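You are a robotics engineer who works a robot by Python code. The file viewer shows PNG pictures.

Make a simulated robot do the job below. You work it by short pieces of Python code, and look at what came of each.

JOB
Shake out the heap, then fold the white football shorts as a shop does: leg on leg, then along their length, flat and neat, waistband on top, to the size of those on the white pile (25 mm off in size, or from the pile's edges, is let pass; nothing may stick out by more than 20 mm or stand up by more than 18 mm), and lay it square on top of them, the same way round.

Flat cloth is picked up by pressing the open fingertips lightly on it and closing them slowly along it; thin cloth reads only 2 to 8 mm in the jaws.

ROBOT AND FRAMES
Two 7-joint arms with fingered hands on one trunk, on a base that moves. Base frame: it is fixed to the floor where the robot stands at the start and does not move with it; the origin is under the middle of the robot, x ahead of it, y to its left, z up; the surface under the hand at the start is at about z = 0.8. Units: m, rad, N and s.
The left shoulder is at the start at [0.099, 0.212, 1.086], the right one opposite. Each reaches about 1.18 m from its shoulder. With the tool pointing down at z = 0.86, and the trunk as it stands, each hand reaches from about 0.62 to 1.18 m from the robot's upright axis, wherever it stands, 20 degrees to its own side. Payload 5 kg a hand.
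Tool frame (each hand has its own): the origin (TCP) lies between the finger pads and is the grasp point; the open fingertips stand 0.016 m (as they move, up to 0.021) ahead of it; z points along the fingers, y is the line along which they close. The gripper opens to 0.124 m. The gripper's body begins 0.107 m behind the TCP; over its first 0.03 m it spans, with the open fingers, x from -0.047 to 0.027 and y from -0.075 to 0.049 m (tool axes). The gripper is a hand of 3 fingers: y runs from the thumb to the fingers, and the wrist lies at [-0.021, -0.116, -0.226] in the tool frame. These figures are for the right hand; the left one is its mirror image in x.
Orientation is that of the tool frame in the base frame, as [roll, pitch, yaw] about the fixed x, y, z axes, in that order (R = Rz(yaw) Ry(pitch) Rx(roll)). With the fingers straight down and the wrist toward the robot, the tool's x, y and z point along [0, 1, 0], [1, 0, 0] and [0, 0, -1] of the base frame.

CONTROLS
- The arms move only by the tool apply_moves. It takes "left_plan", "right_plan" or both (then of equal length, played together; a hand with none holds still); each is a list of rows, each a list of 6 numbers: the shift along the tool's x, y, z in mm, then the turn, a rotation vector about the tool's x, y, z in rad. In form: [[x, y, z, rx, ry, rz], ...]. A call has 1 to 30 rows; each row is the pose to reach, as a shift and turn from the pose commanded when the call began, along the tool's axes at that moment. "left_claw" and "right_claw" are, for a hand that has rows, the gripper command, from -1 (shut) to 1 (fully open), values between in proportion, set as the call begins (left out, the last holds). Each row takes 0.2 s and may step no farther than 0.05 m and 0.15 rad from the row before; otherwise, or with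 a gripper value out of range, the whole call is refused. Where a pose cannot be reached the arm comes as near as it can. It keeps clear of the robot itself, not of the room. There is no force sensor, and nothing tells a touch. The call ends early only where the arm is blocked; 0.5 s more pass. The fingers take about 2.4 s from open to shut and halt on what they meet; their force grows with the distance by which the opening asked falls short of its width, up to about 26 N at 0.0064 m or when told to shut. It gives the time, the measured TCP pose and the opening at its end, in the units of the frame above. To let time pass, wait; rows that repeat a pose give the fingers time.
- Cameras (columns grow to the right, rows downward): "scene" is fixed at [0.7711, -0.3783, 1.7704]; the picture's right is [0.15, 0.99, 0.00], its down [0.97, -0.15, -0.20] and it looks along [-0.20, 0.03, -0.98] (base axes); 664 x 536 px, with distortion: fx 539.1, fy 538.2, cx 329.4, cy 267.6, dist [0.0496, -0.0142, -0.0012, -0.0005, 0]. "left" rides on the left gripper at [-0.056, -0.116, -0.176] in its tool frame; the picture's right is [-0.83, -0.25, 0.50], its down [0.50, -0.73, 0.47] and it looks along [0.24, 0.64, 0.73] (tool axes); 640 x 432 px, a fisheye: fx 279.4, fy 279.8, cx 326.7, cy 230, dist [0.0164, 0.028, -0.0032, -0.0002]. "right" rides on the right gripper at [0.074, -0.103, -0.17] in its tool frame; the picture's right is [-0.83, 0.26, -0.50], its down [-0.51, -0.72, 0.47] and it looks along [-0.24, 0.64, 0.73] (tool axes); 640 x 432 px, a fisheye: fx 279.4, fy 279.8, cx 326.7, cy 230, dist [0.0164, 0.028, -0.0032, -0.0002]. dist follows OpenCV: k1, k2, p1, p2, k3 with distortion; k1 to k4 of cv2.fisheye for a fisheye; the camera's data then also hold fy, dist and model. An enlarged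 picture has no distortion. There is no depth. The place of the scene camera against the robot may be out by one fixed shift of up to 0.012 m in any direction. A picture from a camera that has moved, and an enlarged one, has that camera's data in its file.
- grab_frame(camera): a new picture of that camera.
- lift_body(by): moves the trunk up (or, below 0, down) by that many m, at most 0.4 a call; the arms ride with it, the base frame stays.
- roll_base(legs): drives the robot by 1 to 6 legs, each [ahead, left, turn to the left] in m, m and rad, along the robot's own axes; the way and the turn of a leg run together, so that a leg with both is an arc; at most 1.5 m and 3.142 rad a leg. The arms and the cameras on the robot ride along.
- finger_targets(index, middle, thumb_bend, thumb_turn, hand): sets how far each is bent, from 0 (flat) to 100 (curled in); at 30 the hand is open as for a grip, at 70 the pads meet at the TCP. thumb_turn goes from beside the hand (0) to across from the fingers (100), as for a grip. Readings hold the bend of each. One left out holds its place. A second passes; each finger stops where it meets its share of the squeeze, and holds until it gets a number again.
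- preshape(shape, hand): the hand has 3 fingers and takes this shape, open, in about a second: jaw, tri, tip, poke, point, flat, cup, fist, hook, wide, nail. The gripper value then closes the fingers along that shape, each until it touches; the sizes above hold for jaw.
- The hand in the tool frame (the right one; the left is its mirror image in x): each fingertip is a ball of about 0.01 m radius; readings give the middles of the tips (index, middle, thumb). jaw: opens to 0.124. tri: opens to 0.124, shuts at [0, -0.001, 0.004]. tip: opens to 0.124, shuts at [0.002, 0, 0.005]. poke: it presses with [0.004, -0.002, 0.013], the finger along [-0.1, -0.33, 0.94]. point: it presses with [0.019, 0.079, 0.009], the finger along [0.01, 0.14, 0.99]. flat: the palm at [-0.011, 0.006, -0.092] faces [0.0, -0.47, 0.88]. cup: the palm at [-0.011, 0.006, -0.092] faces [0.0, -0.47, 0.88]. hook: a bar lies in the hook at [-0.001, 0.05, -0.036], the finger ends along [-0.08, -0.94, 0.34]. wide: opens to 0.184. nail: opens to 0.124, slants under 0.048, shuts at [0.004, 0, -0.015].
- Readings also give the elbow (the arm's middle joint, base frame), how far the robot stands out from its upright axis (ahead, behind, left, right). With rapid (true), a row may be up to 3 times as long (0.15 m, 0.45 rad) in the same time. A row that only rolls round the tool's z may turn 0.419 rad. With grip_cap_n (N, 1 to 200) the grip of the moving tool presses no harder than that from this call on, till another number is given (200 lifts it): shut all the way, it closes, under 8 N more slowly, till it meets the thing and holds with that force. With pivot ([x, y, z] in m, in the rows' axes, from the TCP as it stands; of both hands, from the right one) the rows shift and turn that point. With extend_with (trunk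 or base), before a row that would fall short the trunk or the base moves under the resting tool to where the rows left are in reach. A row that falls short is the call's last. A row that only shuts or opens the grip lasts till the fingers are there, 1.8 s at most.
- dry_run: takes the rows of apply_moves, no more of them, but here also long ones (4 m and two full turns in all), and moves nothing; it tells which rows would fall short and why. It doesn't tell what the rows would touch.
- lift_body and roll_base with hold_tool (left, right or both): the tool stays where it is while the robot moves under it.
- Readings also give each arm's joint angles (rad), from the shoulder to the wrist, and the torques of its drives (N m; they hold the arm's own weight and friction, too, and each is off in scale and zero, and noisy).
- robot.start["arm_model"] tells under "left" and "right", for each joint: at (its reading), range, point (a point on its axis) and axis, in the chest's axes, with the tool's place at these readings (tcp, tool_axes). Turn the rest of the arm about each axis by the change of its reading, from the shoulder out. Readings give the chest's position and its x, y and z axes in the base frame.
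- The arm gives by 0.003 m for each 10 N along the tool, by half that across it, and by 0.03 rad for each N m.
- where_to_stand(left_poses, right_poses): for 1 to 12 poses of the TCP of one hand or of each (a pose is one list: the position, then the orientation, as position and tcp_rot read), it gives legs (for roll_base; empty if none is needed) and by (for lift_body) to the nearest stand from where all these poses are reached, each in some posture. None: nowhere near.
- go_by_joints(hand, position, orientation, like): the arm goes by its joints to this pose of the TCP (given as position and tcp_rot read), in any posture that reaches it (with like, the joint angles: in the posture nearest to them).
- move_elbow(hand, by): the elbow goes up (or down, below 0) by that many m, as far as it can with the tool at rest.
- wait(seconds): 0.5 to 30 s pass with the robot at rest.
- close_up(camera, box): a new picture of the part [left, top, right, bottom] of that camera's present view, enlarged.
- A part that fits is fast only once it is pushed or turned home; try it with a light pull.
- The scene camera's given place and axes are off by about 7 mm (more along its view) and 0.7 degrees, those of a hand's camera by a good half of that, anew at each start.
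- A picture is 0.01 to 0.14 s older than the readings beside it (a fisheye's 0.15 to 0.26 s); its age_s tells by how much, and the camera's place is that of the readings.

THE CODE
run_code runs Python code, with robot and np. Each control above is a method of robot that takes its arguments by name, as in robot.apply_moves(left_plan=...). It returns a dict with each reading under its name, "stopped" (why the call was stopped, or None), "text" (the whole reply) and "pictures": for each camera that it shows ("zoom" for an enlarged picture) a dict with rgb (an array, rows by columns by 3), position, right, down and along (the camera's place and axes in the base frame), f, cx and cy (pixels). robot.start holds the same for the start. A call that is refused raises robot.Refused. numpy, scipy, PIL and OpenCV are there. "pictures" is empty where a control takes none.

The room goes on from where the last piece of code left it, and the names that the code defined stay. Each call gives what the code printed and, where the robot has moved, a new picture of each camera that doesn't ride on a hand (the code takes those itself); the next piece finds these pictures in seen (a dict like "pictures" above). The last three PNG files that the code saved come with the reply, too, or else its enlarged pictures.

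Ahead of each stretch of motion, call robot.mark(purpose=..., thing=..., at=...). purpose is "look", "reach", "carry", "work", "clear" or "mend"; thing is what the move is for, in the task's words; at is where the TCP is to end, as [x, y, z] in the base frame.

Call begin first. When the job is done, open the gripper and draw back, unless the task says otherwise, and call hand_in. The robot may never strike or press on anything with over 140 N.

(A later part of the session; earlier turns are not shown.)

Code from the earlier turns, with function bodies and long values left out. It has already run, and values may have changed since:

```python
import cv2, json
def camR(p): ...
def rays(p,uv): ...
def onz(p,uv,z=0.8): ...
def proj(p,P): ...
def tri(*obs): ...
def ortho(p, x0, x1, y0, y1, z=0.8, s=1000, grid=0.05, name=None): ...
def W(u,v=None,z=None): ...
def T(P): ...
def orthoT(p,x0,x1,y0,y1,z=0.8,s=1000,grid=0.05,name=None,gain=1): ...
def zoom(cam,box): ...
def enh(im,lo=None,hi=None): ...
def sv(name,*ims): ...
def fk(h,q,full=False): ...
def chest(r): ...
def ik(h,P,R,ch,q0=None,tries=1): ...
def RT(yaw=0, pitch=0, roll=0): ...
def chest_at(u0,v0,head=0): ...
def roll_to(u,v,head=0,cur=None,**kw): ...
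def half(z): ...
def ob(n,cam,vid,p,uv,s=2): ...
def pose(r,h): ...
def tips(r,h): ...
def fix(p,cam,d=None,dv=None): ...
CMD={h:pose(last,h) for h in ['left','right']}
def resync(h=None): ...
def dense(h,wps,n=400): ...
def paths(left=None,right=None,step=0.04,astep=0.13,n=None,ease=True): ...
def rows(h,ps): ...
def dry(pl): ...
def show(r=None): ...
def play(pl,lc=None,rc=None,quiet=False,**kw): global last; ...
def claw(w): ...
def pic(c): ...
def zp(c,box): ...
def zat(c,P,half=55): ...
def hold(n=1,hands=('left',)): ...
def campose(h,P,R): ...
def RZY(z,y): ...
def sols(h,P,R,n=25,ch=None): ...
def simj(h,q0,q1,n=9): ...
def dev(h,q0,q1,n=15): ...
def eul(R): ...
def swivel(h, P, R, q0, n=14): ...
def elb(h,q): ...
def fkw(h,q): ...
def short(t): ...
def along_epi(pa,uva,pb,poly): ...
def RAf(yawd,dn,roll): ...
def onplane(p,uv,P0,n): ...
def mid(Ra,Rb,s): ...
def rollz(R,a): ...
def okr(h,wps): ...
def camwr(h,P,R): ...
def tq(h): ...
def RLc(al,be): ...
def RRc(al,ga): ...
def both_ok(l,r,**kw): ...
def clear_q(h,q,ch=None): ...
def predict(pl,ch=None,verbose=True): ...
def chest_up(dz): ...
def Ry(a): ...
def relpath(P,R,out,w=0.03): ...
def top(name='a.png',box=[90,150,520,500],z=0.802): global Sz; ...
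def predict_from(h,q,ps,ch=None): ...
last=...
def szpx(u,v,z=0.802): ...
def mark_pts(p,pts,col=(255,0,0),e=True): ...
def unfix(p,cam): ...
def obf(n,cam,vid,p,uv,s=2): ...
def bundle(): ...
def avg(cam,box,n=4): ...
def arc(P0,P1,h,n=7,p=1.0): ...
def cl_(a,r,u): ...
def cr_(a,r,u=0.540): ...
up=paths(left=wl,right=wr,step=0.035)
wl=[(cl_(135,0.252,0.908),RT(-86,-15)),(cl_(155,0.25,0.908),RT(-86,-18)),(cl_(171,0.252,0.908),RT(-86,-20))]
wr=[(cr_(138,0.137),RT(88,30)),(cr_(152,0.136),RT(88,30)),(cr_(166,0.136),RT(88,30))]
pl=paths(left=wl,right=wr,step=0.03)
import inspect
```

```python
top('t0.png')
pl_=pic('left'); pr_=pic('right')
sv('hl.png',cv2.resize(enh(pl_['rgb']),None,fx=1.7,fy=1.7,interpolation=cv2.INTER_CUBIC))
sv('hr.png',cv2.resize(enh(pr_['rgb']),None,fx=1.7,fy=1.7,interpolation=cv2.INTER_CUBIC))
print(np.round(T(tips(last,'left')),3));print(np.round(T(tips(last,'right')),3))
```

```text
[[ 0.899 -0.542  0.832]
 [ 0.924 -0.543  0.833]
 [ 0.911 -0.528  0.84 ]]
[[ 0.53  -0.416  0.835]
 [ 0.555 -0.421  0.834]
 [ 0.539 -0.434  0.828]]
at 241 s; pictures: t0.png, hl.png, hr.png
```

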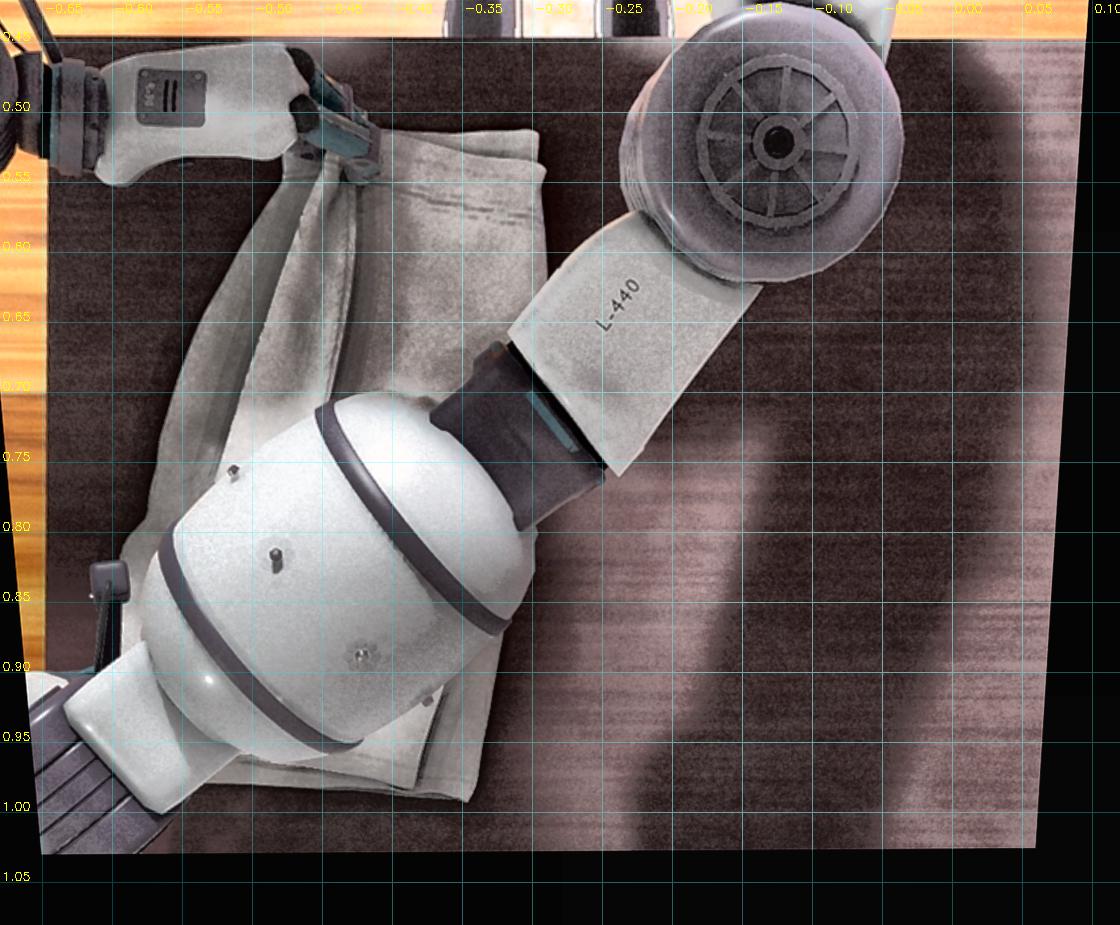

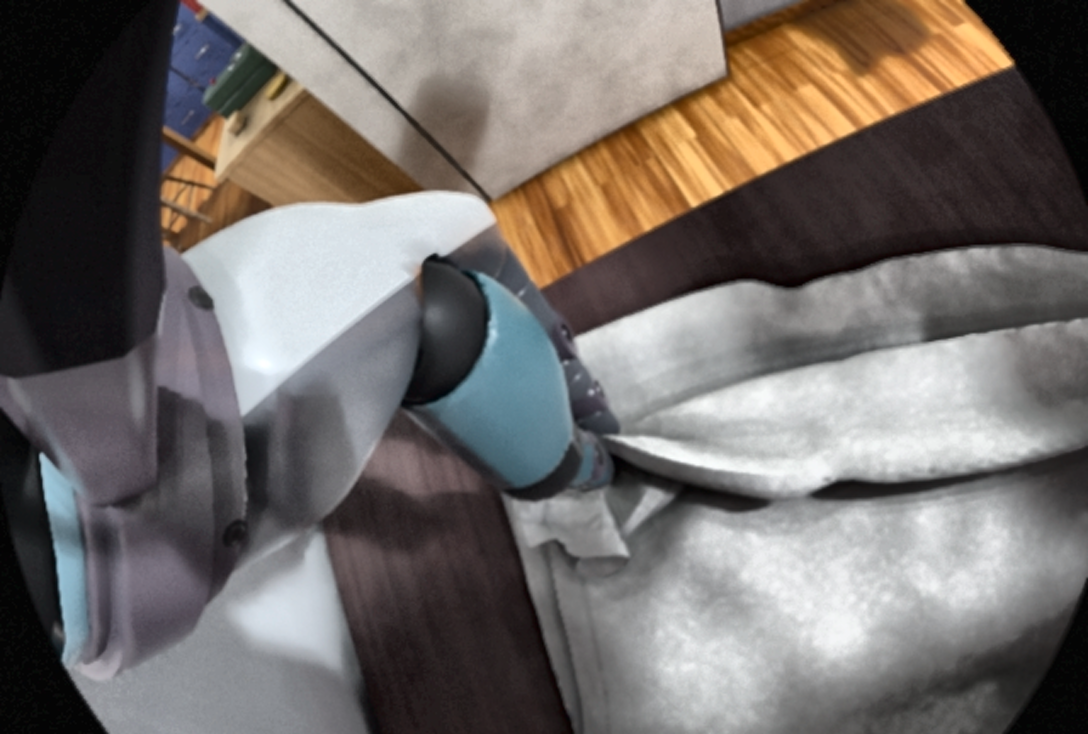

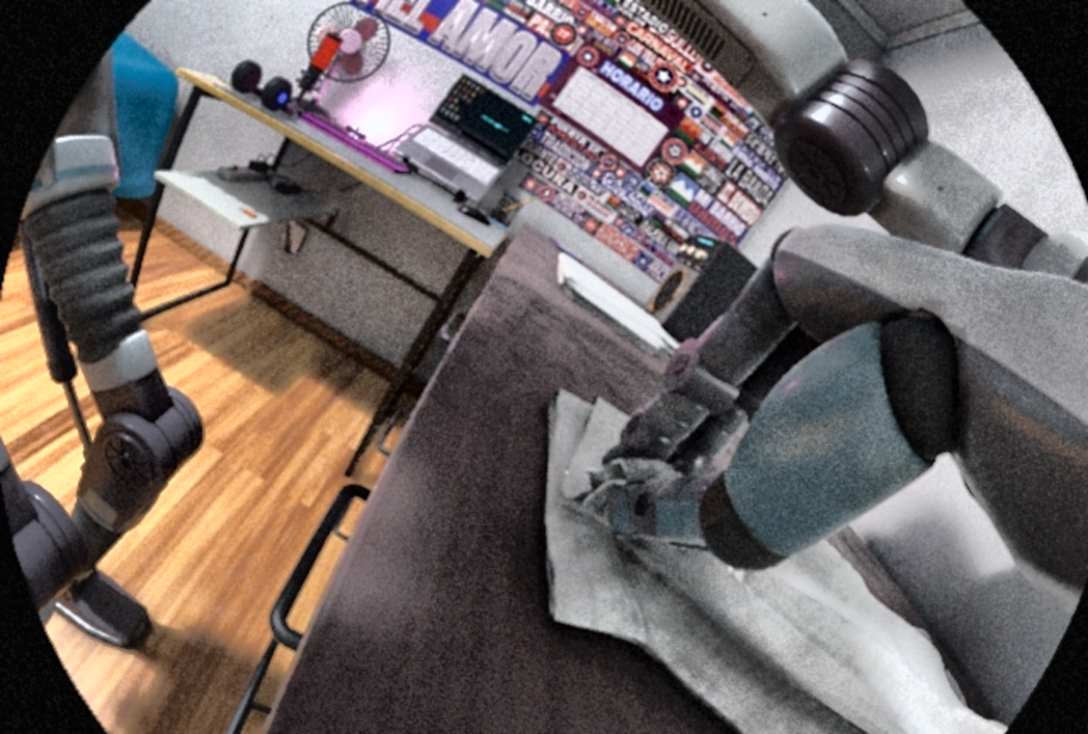

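```python
plA=paths(left=[(W(0.908,-0.541,0.832),RT(-86,5))],right=[(W(0.540,-0.423,0.832),RT(88,-5))])
dry(plA);predict(plA)
sav=dict(CMD)
CMD['left']=plA['left'][-1];CMD['right']=plA['right'][-1]
def seq(h,pts):
    return [(W(*p),R) for p,R in pts]
vs=[0.002,0.008,0.016,0.026,0.038,0.052,0.068,0.084,0.096]
L=[((0.908,-0.541-d*0.9,0.832-0.002*min(1,i/3)),RT(-86,5)) for i,d in enumerate(vs)]
R_=[((0.540,-0.423-d,0.832-0.001*min(1,i/3)),RT(88,-5)) for i,d in enumerate(vs)]
plB={'left':seq('left',L),'right':seq('right',R_)}
CMD.update(sav)
full={h:plA[h]+plB[h] for h in plA}
dry(full);predict(full)
```

```text
6 rows: every row is in reach
left fingertips at the last pose, as now bent (base frame): [[0.8, -0.684, 0.826], [0.824, -0.687, 0.829], [0.813, -0.669, 0.828]]
right fingertips at the last pose, as now bent (base frame): [[0.456, -0.501, 0.827], [0.479, -0.509, 0.828], [0.462, -0.52, 0.831]]
left min clearance 0.173 at row 6 ik err 0.000 [ 1.7   0.11 -1.31  1.06  1.62 -0.99 -0.74] elbow [ 0.62 -0.08  1.06]
right min clearance 0.130 at row 1 ik err 0.000 [ 1.65  1.1  -1.52  2.36  1.37 -0.94 -0.32] elbow [ 0.4  -0.93  1.12]
15 rows: every row is in reach
left fingertips at the last pose, as now bent (base frame): [[0.786, -0.77, 0.824], [0.81, -0.773, 0.827], [0.799, -0.755, 0.826]]
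right fingertips at the last pose, as now bent (base frame): [[0.441, -0.596, 0.826], [0.464, -0.603, 0.827], [0.446, -0.615, 0.829]]
left min clearance 0.172 at row 10 ik err 0.000 [ 1.72 -0.08 -1.32  0.86  1.61 -0.97 -0.76] elbow [ 0.62 -0.17  1.07]
right min clearance 0.130 at row 1 ik err 0.000 [ 1.64  1.32 -1.51  2.34  1.55 -0.91 -0.62] elbow [ 0.31 -0.97  1.16]
at 241 s; pictures: scene
```

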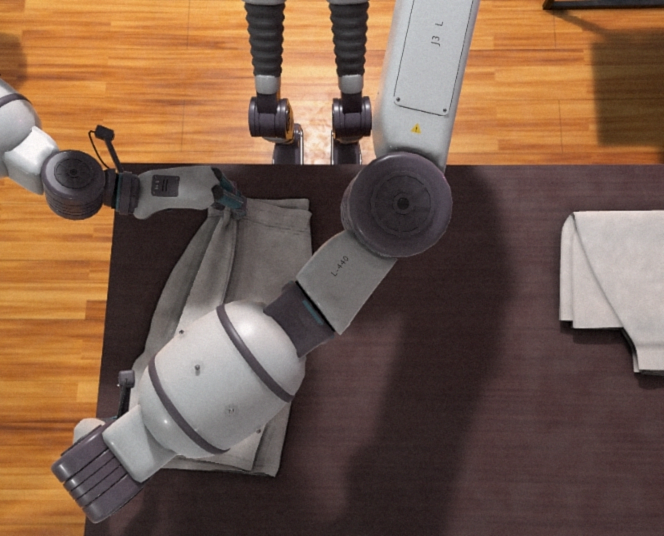

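```python
robot.mark(purpose='work',thing='white football shorts',at=W(0.540,-0.423,0.832).tolist())
play(plA,quiet=True)
robot.mark(purpose='clear',thing='white football shorts',at=W(0.540,-0.519,0.831).tolist())
play(plB,lc=claw(0.04),rc=claw(0.04))
print(np.round(T(tips(last,'left')),3));print(np.round(T(tips(last,'right')),3))
top('t0.png')
pl_=pic('left'); pr_=pic('right')
sv('hl.png',cv2.resize(enh(pl_['rgb']),None,fx=1.7,fy=1.7,interpolation=cv2.INTER_CUBIC))
sv('hr.png',cv2.resize(enh(pr_['rgb']),None,fx=1.7,fy=1.7,interpolation=cv2.INTER_CUBIC))
```

```text
left uvz [ 0.9083 -0.6277  0.8295] cmd err mm [ 0.3 -0.3 -0.5] deg 0.4 w 0.0409 [57.0, 57.0, 57.0, 100.0] q [1.77, -0.073, -1.414, 0.855, 1.709, -0.927, -0.763] elb [ 0.62 -0.17  1.08]
right uvz [ 0.5396 -0.5192  0.8312] cmd err mm [-0.4 -0.2  0.2] deg 0.1 w 0.0394 [57.0, 57.0, 57.0, 100.0] q [1.689, 1.318, -1.569, 2.337, 1.566, -0.895, -0.621] elb [ 0.32 -0.97  1.16]
t 245.2 stopped None chest [ 0.152 -0.309  1.23 ]
[[ 0.903 -0.658  0.826]
 [ 0.927 -0.657  0.827]
 [ 0.906 -0.597  0.824]]
[[ 0.532 -0.489  0.824]
 [ 0.556 -0.491  0.824]
 [ 0.538 -0.551  0.83 ]]
at 245 s; pictures: scene, t0.png, hl.png, hr.png
```

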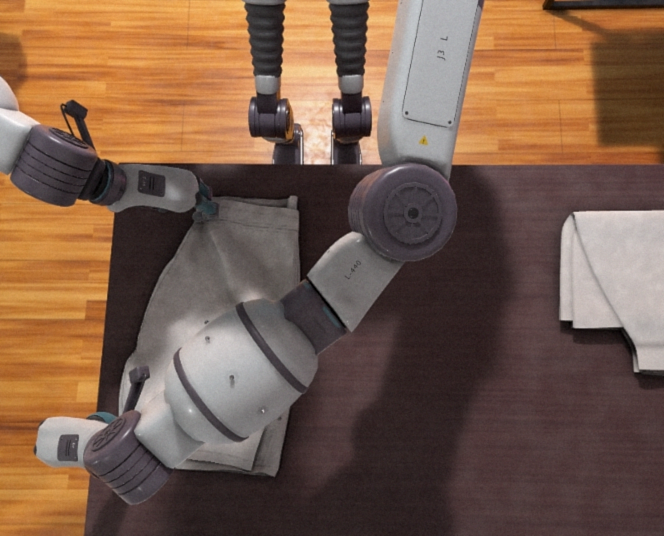

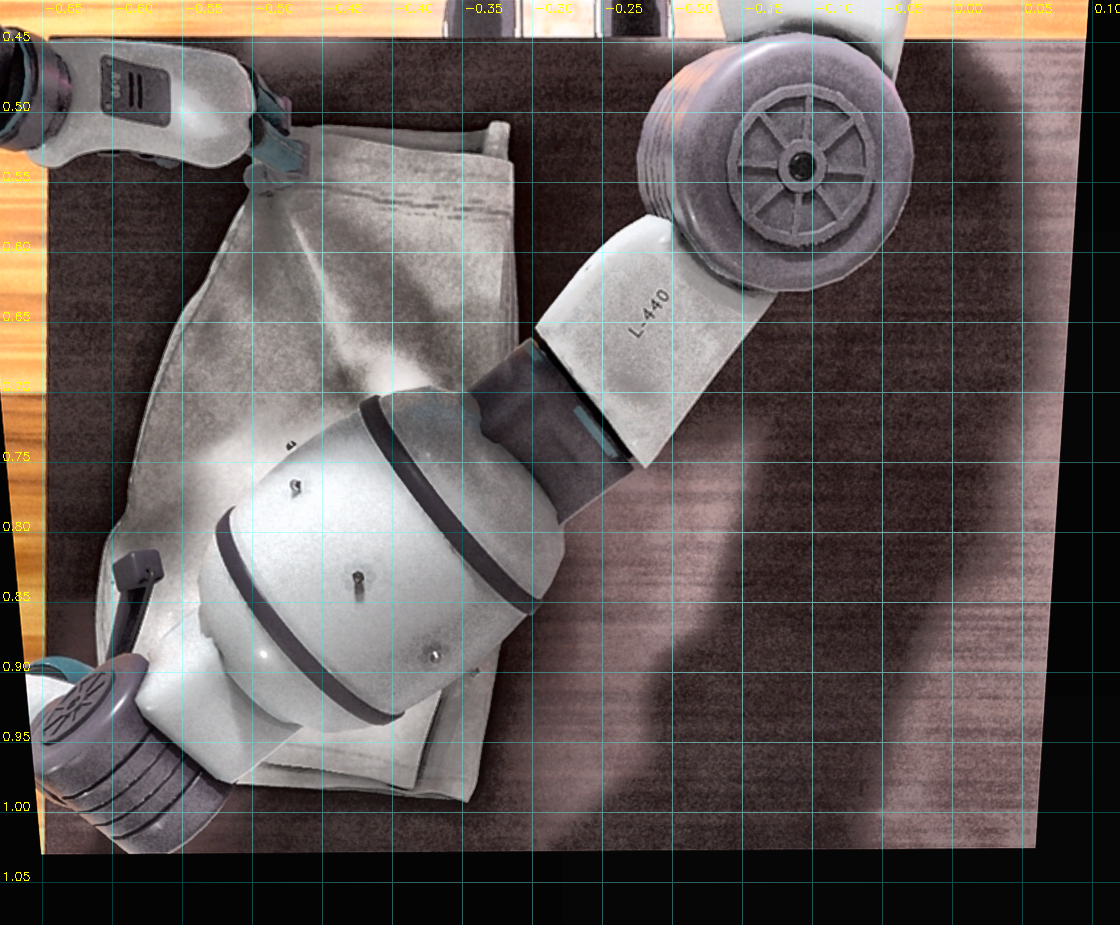

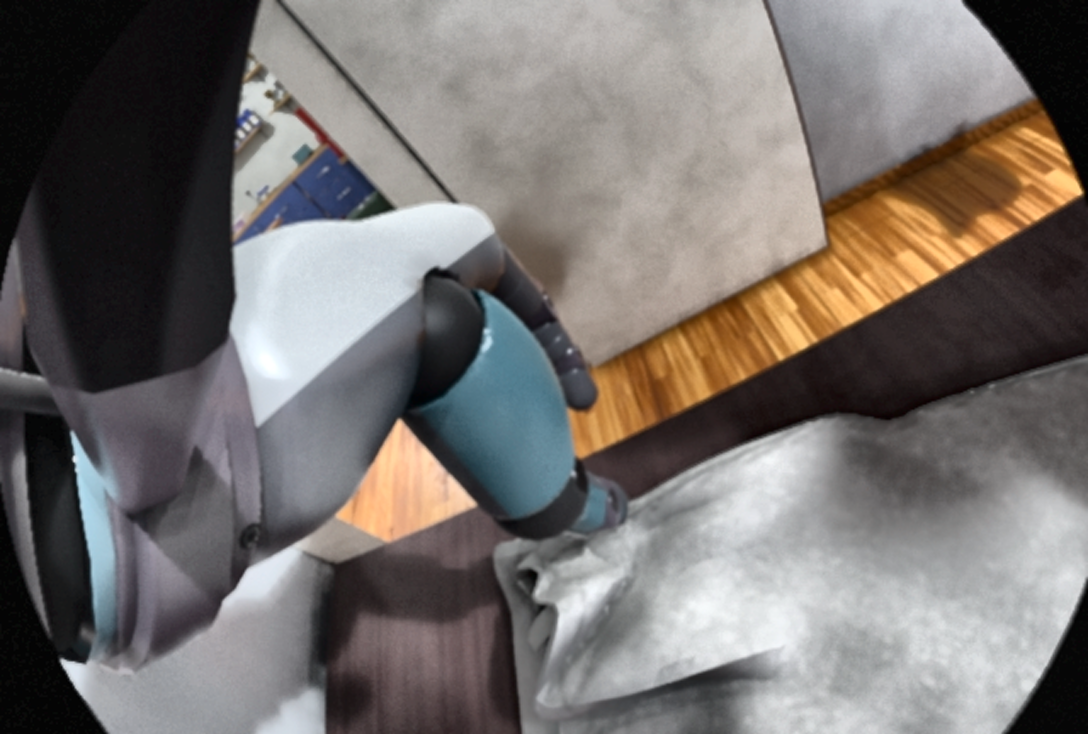

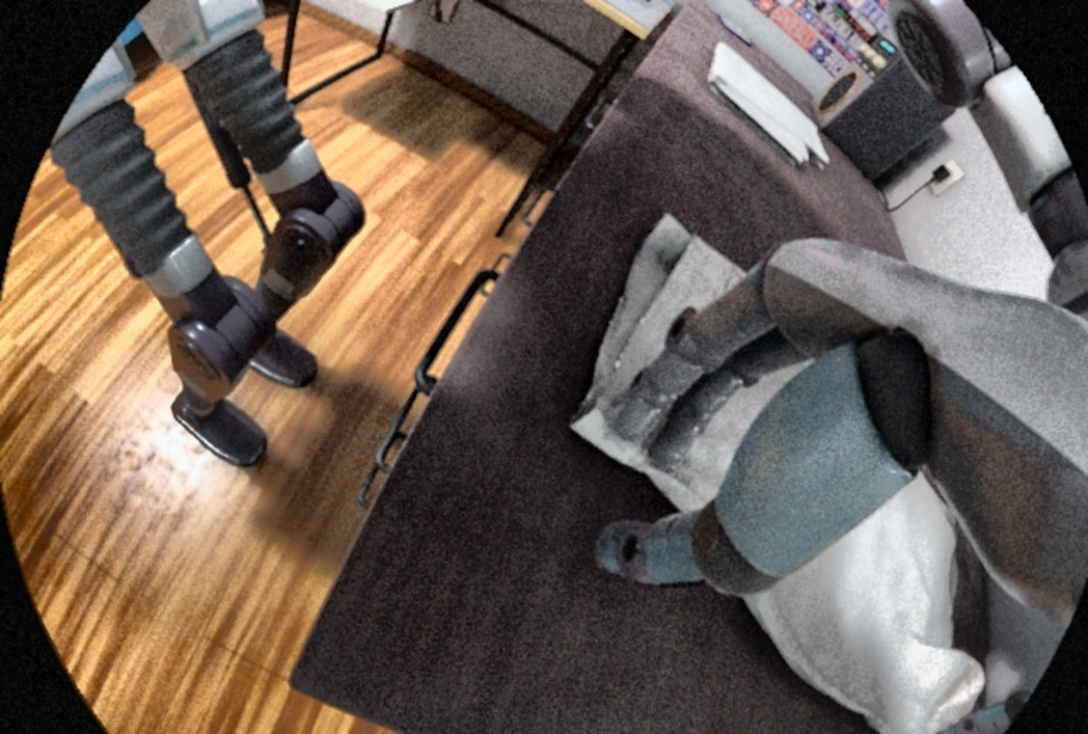

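```python
pl=paths(left=[(W(0.905,-0.63,0.885),RT(-84,3)),(W(0.87,-0.42,0.97),RT(-68,0)),(W(0.78,-0.12,0.97),RT(-45,0))],
         right=[(W(0.54,-0.53,0.875),RT(84,-3)),(W(0.59,-0.60,0.93),RT(66,0)),(W(0.68,-0.66,0.95),RT(45,0))],step=0.048)
dry(pl);c=predict(pl)
if min(c.values())>0.05:
    robot.mark(purpose='clear',thing='white football shorts',at=W(0.78,-0.12,0.97).tolist())
    play(pl)
    top('t0.png')
    pl_=pic('left'); pr_=pic('right')
    sv('hl.png',cv2.resize(enh(pl_['rgb']),None,fx=1.7,fy=1.7,interpolation=cv2.INTER_CUBIC))
    sv('hr.png',cv2.resize(enh(pr_['rgb']),None,fx=1.7,fy=1.7,interpolation=cv2.INTER_CUBIC))
```

```text
19 rows: every row is in reach
left fingertips at the last pose, as now bent (base frame): [[0.762, -0.273, 0.965], [0.781, -0.259, 0.965], [0.733, -0.219, 0.967]]
right fingertips at the last pose, as now bent (base frame): [[0.584, -0.736, 0.945], [0.597, -0.756, 0.945], [0.54, -0.779, 0.946]]
left min clearance 0.201 at row 1 ik err 0.000 [ 1.94  1.08 -1.46  2.02  1.4  -0.95  0.18] elbow [0.42 0.31 1.19]
right min clearance 0.223 at row 1 ik err 0.000 [ 1.83  1.5  -1.43  2.15  1.61 -0.86 -0.18] elbow [ 0.24 -1.    1.21]
left uvz [ 0.7803 -0.1199  0.9697] cmd err mm [ 0.3  0.1 -0.3] deg 0.3 w 0.0409 [57.0, 57.0, 57.0, 100.0] q [2.018, 1.086, -1.562, 2.019, 1.428, -0.906, 0.178] elb [0.42 0.31 1.21]
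right uvz [ 0.6804 -0.6599  0.9496] cmd err mm [ 0.4  0.1 -0.4] deg 0.4 w 0.0394 [57.0, 57.0, 57.0, 100.0] q [1.812, 1.496, -1.405, 2.142, 1.614, -0.873, -0.178] elb [ 0.24 -0.99  1.21]
t 249.6 stopped None chest [ 0.152 -0.309  1.23 ]
at 250 s; pictures: scene, t0.png, hl.png, hr.png
```

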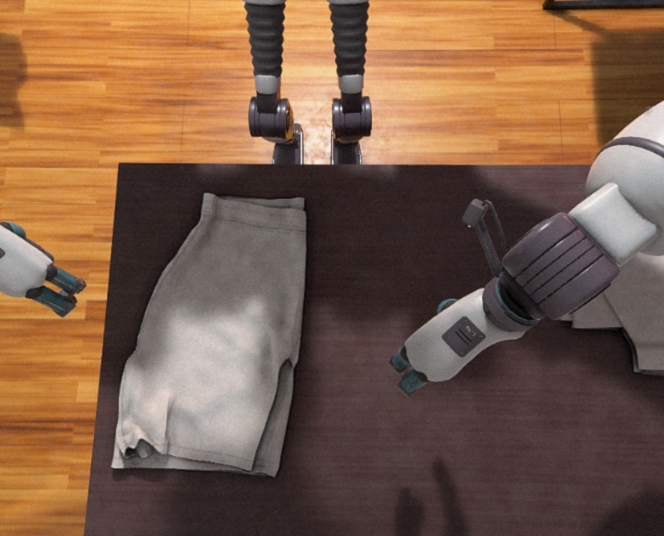

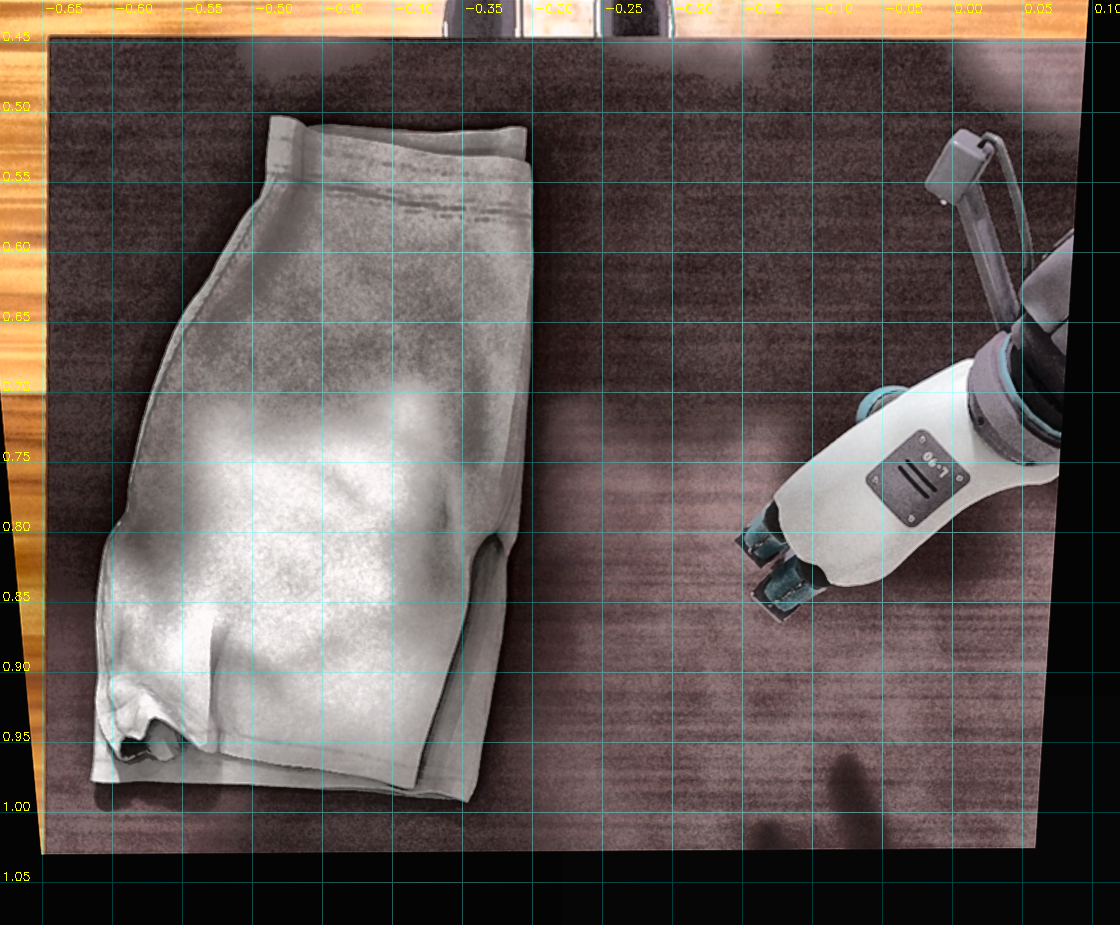

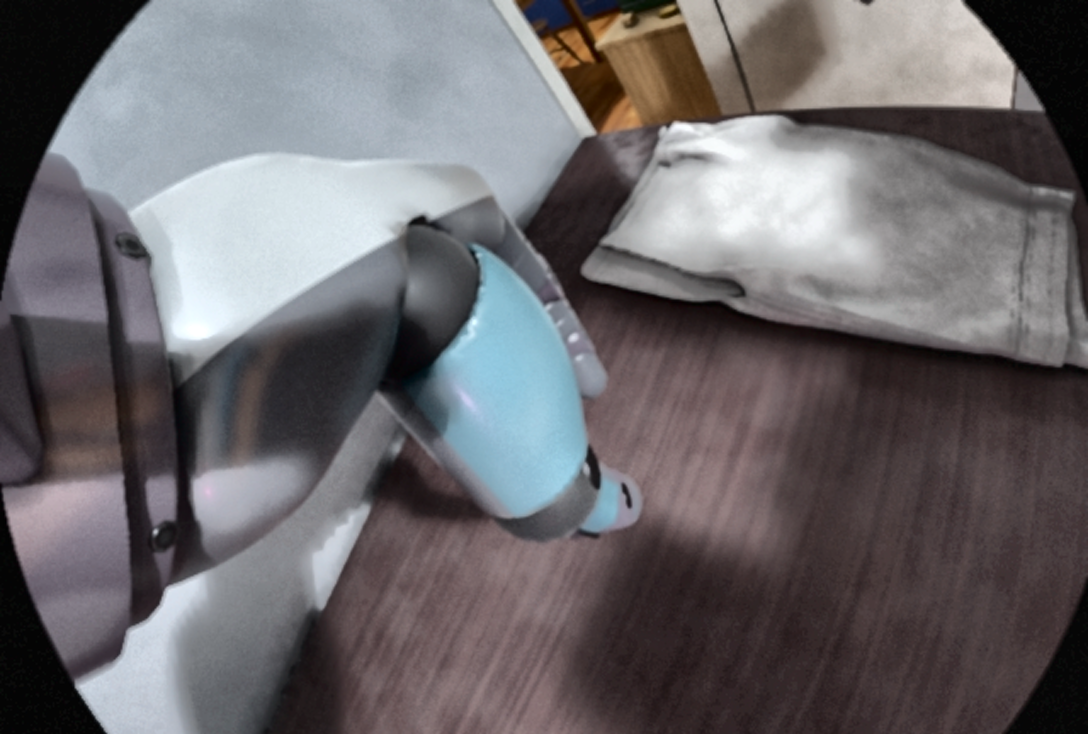

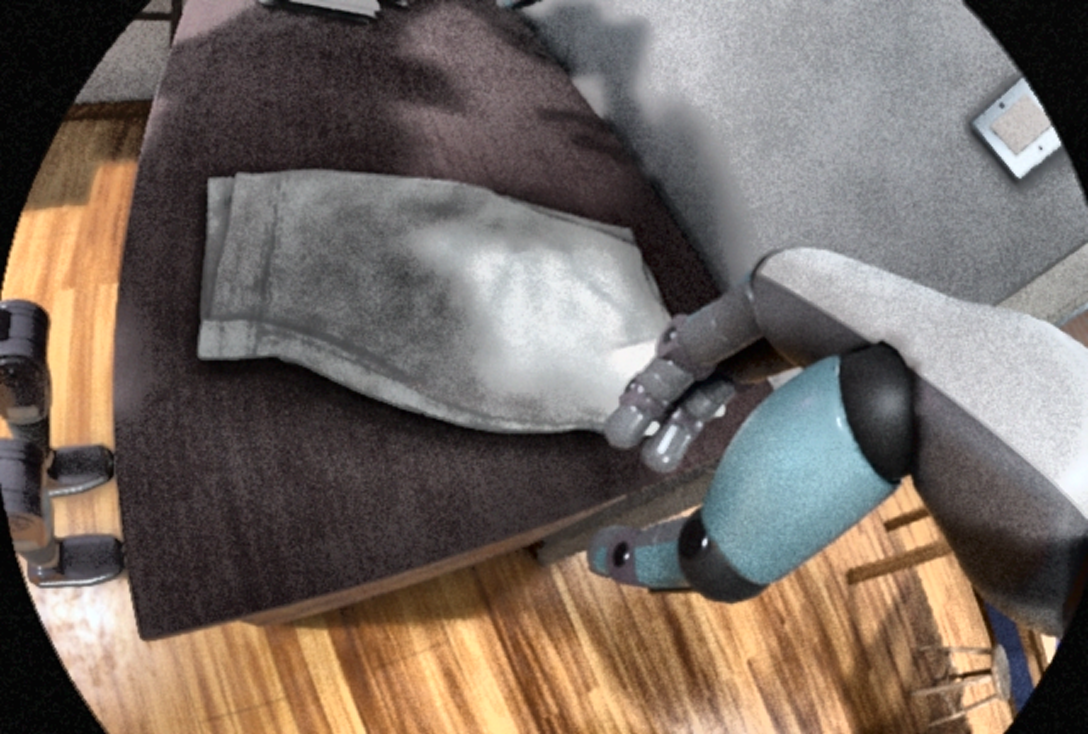

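```python
Pc=W(0.935,-0.565,0.81)
def avgz(c,P,half,n=4):
    ps=[zat(c,P,half) for _ in range(n)]
    p=dict(ps[0]);p['rgb']=np.mean([q['rgb'].astype(float) for q in ps],0).astype(np.uint8);return p
a=avgz('scene',Pc,45)
sv('a.png',cv2.resize(enh(a['rgb']),None,fx=1.5,fy=1.5,interpolation=cv2.INTER_CUBIC))
b=avgz('left',Pc,40)
sv('b.png',cv2.resize(enh(b['rgb']),None,fx=1.5,fy=1.5,interpolation=cv2.INTER_CUBIC))
sv('c.png',enh(orthoT(a,0.84,1.0,-0.64,-0.47,z=0.806,s=5000,grid=0.02)))
```

```text
at 250 s; pictures: a.png, b.png, c.png
```

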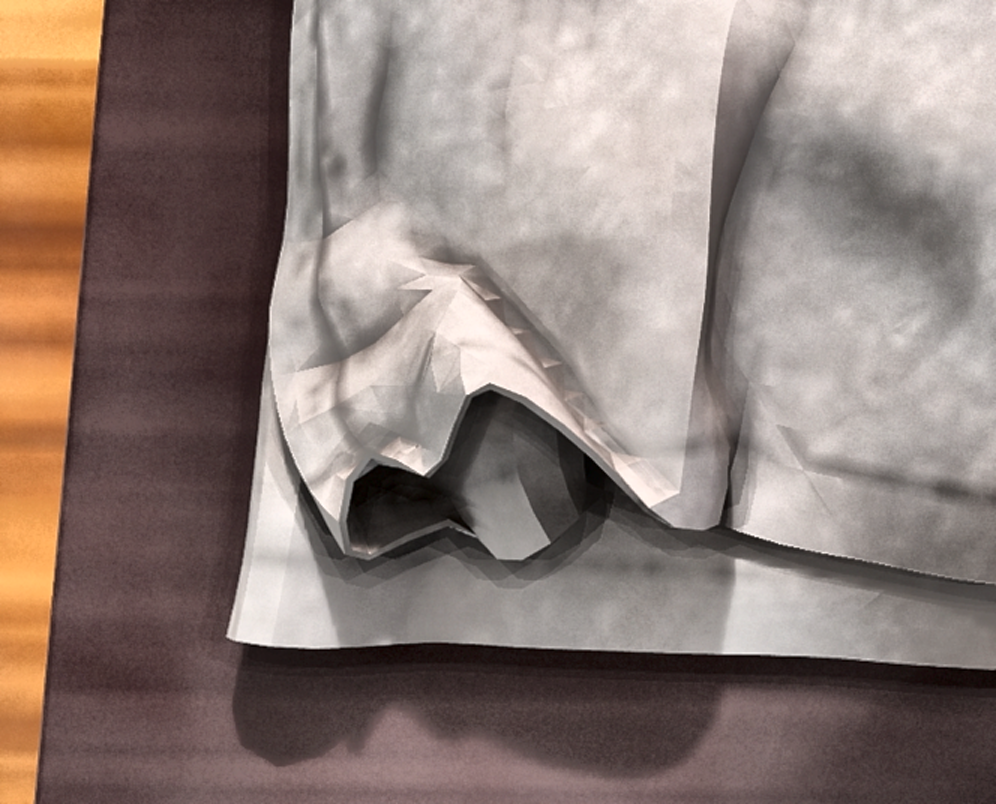

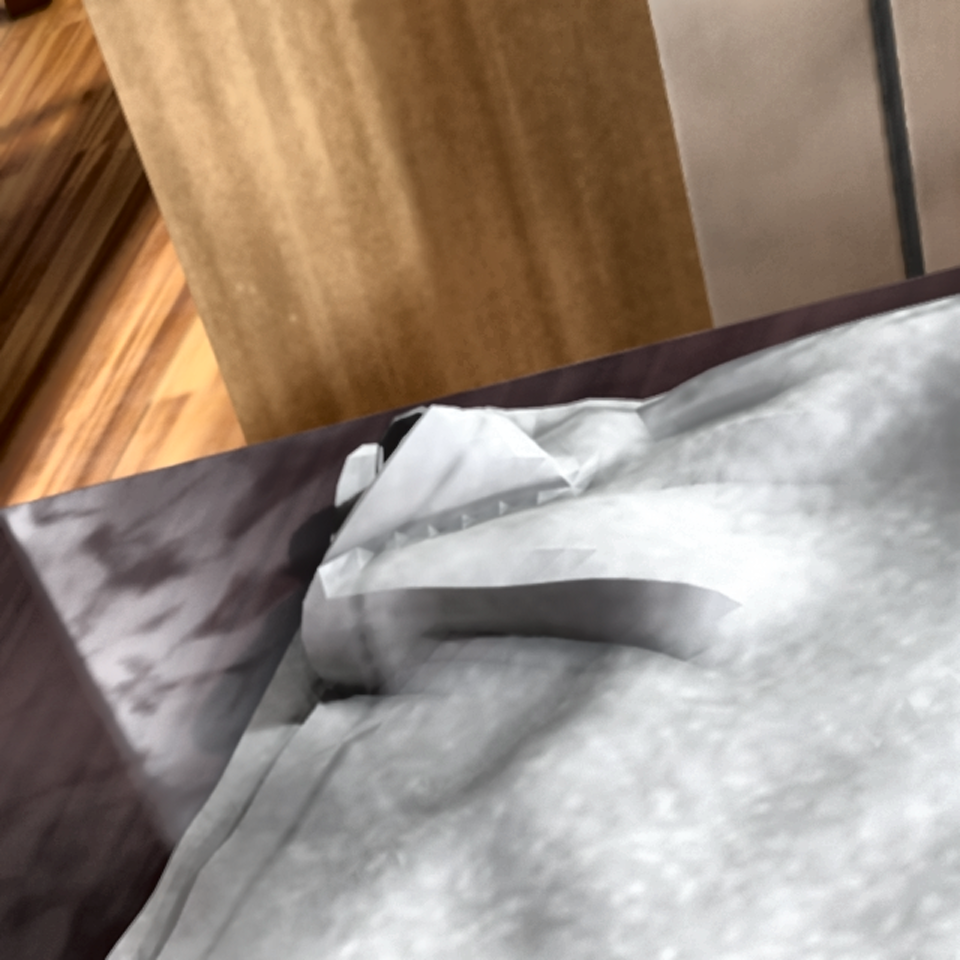

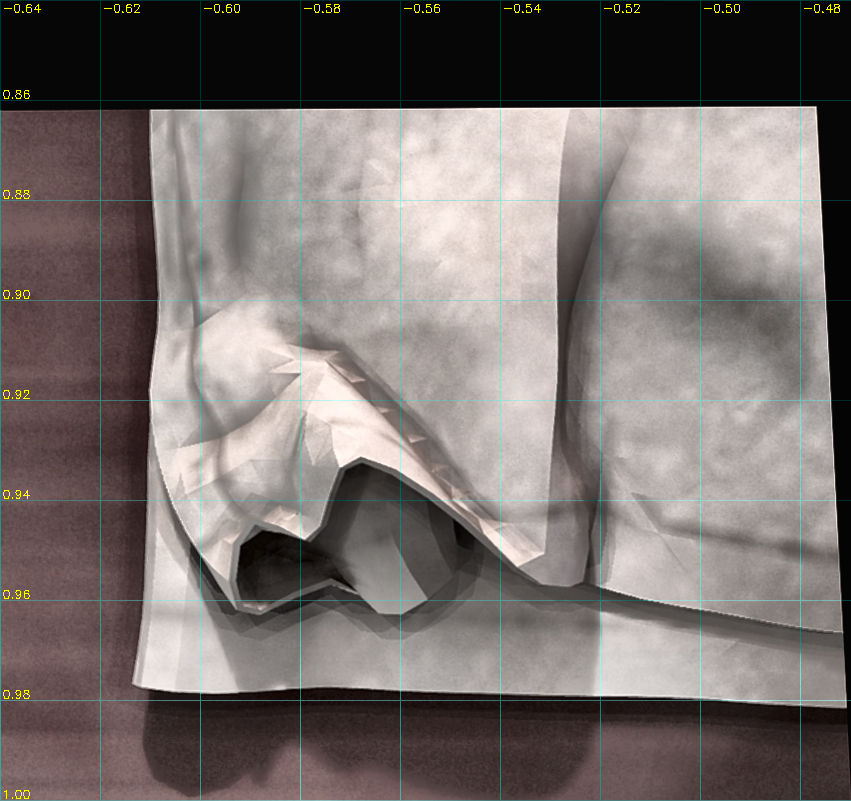

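```python
def tri2(p1,u1,p2,u2):
    d1=rays(p1,np.array([u1],float))[0];d2=rays(p2,np.array([u2],float))[0]
    o1=np.array(p1['position']);o2=np.array(p2['position'])
    A=np.c_[d1,-d2];t=np.linalg.lstsq(A,o2-o1,rcond=None)[0]
    X1=o1+d1*t[0];X2=o2+d2*t[1]
    return np.round(T((X1+X2)/2),4),round(float(np.linalg.norm(X1-X2))*1000,1)
for nm,s,l in [('apex',(490,386),(432,407)),('pleat top hem',(680,495),(320,570)),('pleat foot',(728,525),(320,700)),('valley end',(455,278),(578,485)),('low lobe',(525,558),(338,500)),('low lobe2',(497,558),(350,455)),('outer top',(375,458),(415,410)),('pleat end',(735,5),(740,605))]:
    print(nm,tri2(a,np.array(s)/1.5,b,np.array(l)/1.5))
c=avgz('right',Pc,50)
sv('c.png',cv2.resize(enh(c['rgb']),None,fx=1.5,fy=1.5,interpolation=cv2.INTER_CUBIC))
d=avgz('left',W(0.9,-0.37,0.805),60)
sv('d.png',cv2.resize(enh(d['rgb']),None,fx=1.5,fy=1.5,interpolation=cv2.INTER_CUBIC))
e=avgz('scene',W(0.89,-0.38,0.805),65)
sv('e.png',cv2.resize(enh(e['rgb']),None,fx=1.5,fy=1.5,interpolation=cv2.INTER_CUBIC))
```

```text
(*obs)
apex (array([ 0.9252, -0.5558,  0.8446]), 5.0)
pleat top hem (array([ 0.945 , -0.5245,  0.8326]), 5.9)
pleat foot (array([ 0.9553, -0.5246,  0.8002]), 4.6)
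valley end (array([ 0.9095, -0.5776,  0.8053]), 7.0)
low lobe (array([ 0.955 , -0.5542,  0.8284]), 9.8)
low lobe2 (array([ 0.9525, -0.5577,  0.8357]), 13.0)
outer top (array([ 0.9405, -0.5799,  0.8309]), 2.6)
pleat end (array([ 0.8594, -0.5284,  0.8032]), 6.9)
at 250 s; pictures: c.png, d.png, e.png
```

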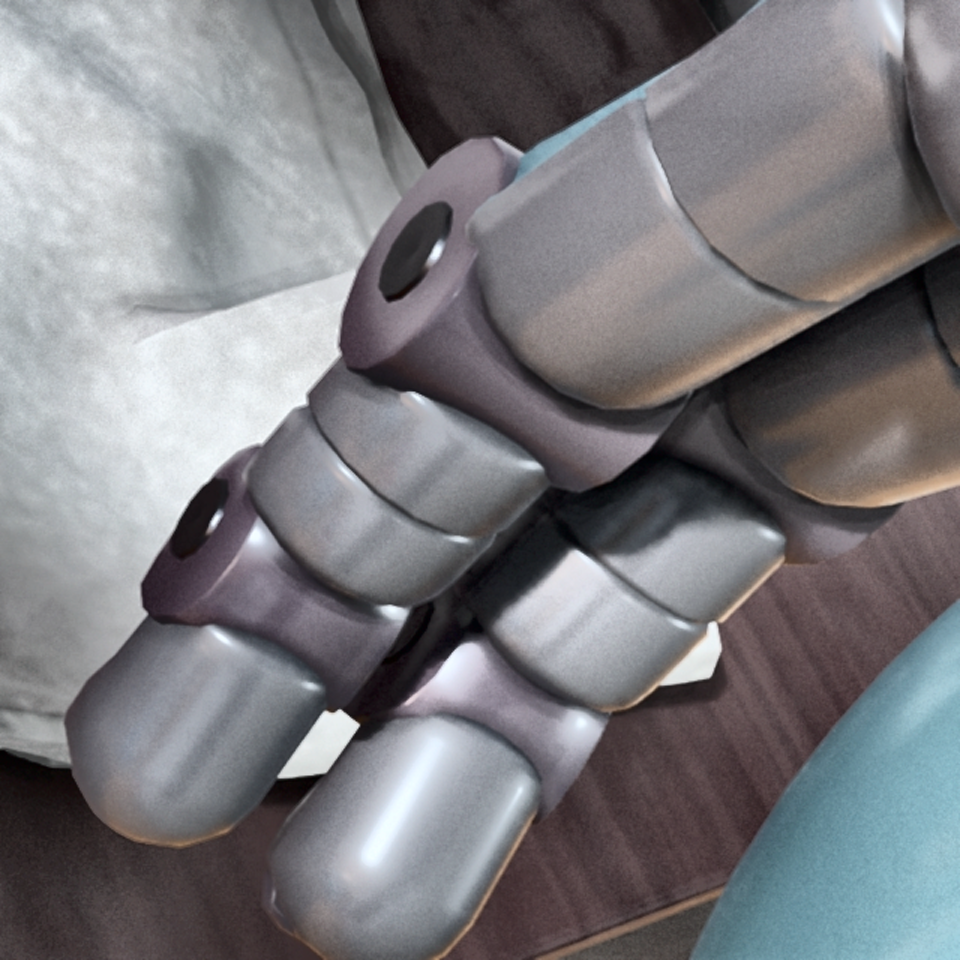

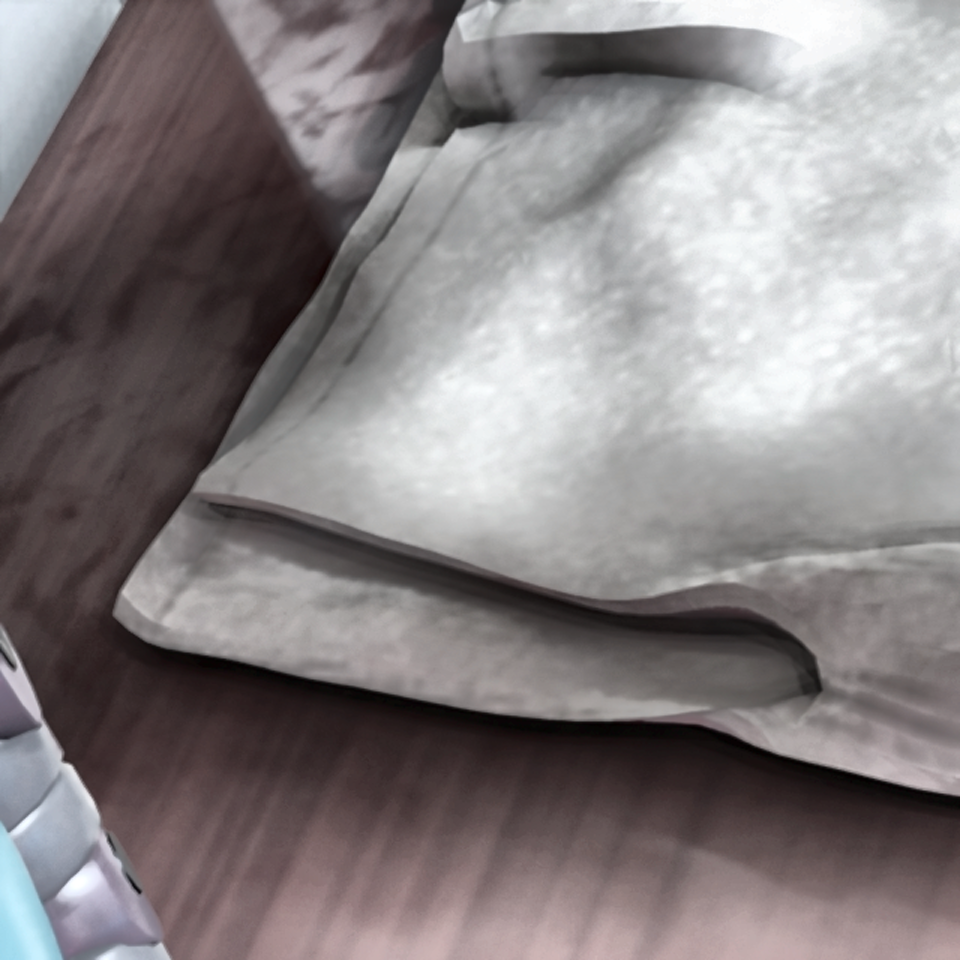

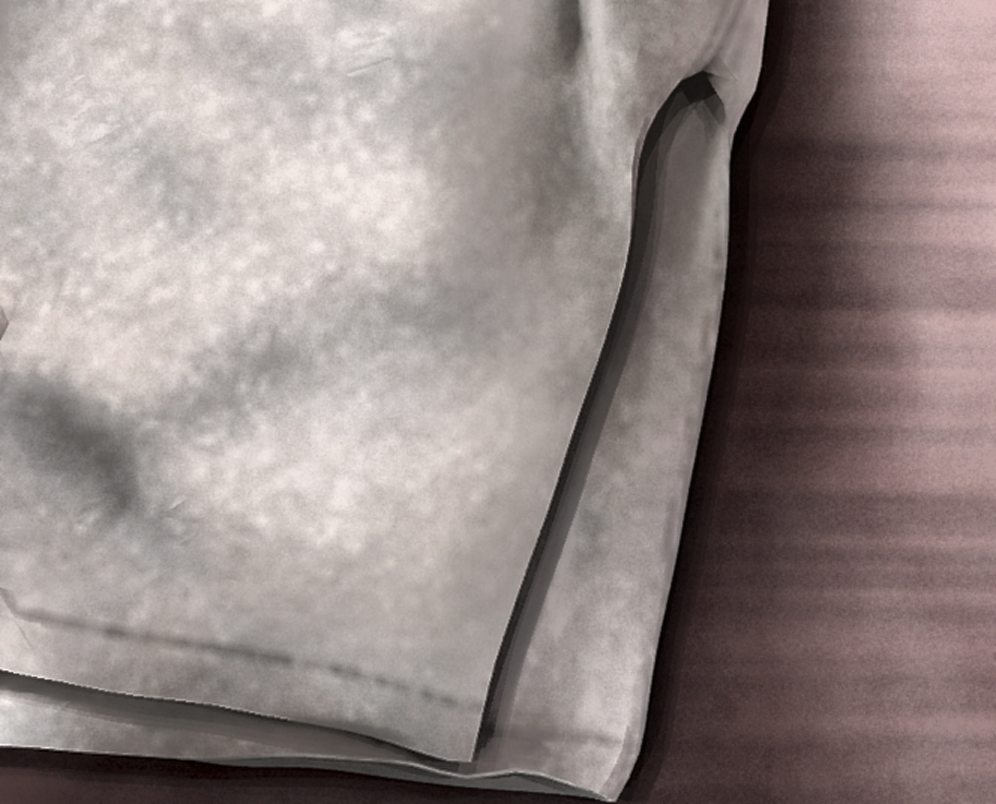

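```python
Rr=RT(5,-10);Rl=RT(-80,5)
tipR=np.array([-0.004,0.050,0.009])
Pr=W(0.970,-0.589,0.809)-Rr@tipR
print('right TCP at pin',np.round(T(Pr),4))
Pl=W(0.952,-0.432,0.817)
pl=paths(left=[(W(0.89,-0.31,0.93),RT(-66,3)),(Pl+[0,0,0.03],Rl)],right=[(W(0.84,-0.62,0.93),RT(20,-5)),(Pr+[0,0,0.05],Rr)],step=0.045)
dry(pl);c=predict(pl)
if min(c.values())>0.05:
    robot.mark(purpose='reach',thing='white football shorts',at=Pl.tolist())
    play(pl,lc=-1,rc=claw(0.08))
    print(np.round(T(tips(last,'left')),4));print(np.round(T(tips(last,'right')),4))
    a=avgz('right',W(0.94,-0.57,0.82),75,2);b=avgz('left',W(0.95,-0.42,0.805),110,2)
    sv('a.png',cv2.resize(enh(a['rgb']),None,fx=1.5,fy=1.5,interpolation=cv2.INTER_CUBIC))
    sv('b.png',cv2.resize(enh(b['rgb']),None,fx=1.5,fy=1.5,interpolation=cv2.INTER_CUBIC))
```

```text
right TCP at pin [ 0.9222 -0.5892  0.8265]
10 rows: every row is in reach
left fingertips at the last pose, as now bent (base frame): [[0.863, -0.61, 0.845], [0.887, -0.609, 0.845], [0.87, -0.549, 0.841]]
right fingertips at the last pose, as now bent (base frame): [[0.845, -0.723, 0.866], [0.842, -0.747, 0.866], [0.784, -0.727, 0.877]]
left min clearance 0.195 at row 10 ik err 0.000 [ 1.8   0.28 -1.45  1.11  1.8  -0.91 -0.76] elbow [0.62 0.   1.1 ]
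right min clearance 0.253 at row 10 ik err 0.000 [ 1.85  0.9  -1.46  1.6   1.14 -1.13  0.69] elbow [ 0.49 -0.87  1.15]
left uvz [ 0.9523 -0.4314  0.847 ] cmd err mm [ 0.3  0.6 -0. ] deg 0.3 w 0.0 [70.0, 72.0, 72.0, 100.0] q [1.81, 0.279, -1.456, 1.108, 1.808, -0.906, -0.759] elb [0.62 0.   1.1 ]
right uvz [ 0.9227 -0.5898  0.8755] cmd err mm [ 0.6 -0.7 -1. ] deg 0.4 w 0.0797 [44.0, 44.0, 45.0, 99.0] q [1.868, 0.904, -1.492, 1.593, 1.157, -1.112, 0.681] elb [ 0.49 -0.87  1.16]
t 252.8 stopped None chest [ 0.152 -0.309  1.23 ]
[[ 0.9499 -0.4396  0.8425]
 [ 0.967  -0.4305  0.8439]
 [ 0.9533 -0.425   0.8451]]
[[ 0.9695 -0.576   0.8617]
 [ 0.9731 -0.6003  0.8618]
 [ 0.8735 -0.5951  0.8805]]
at 253 s; pictures: scene, a.png, b.png
```

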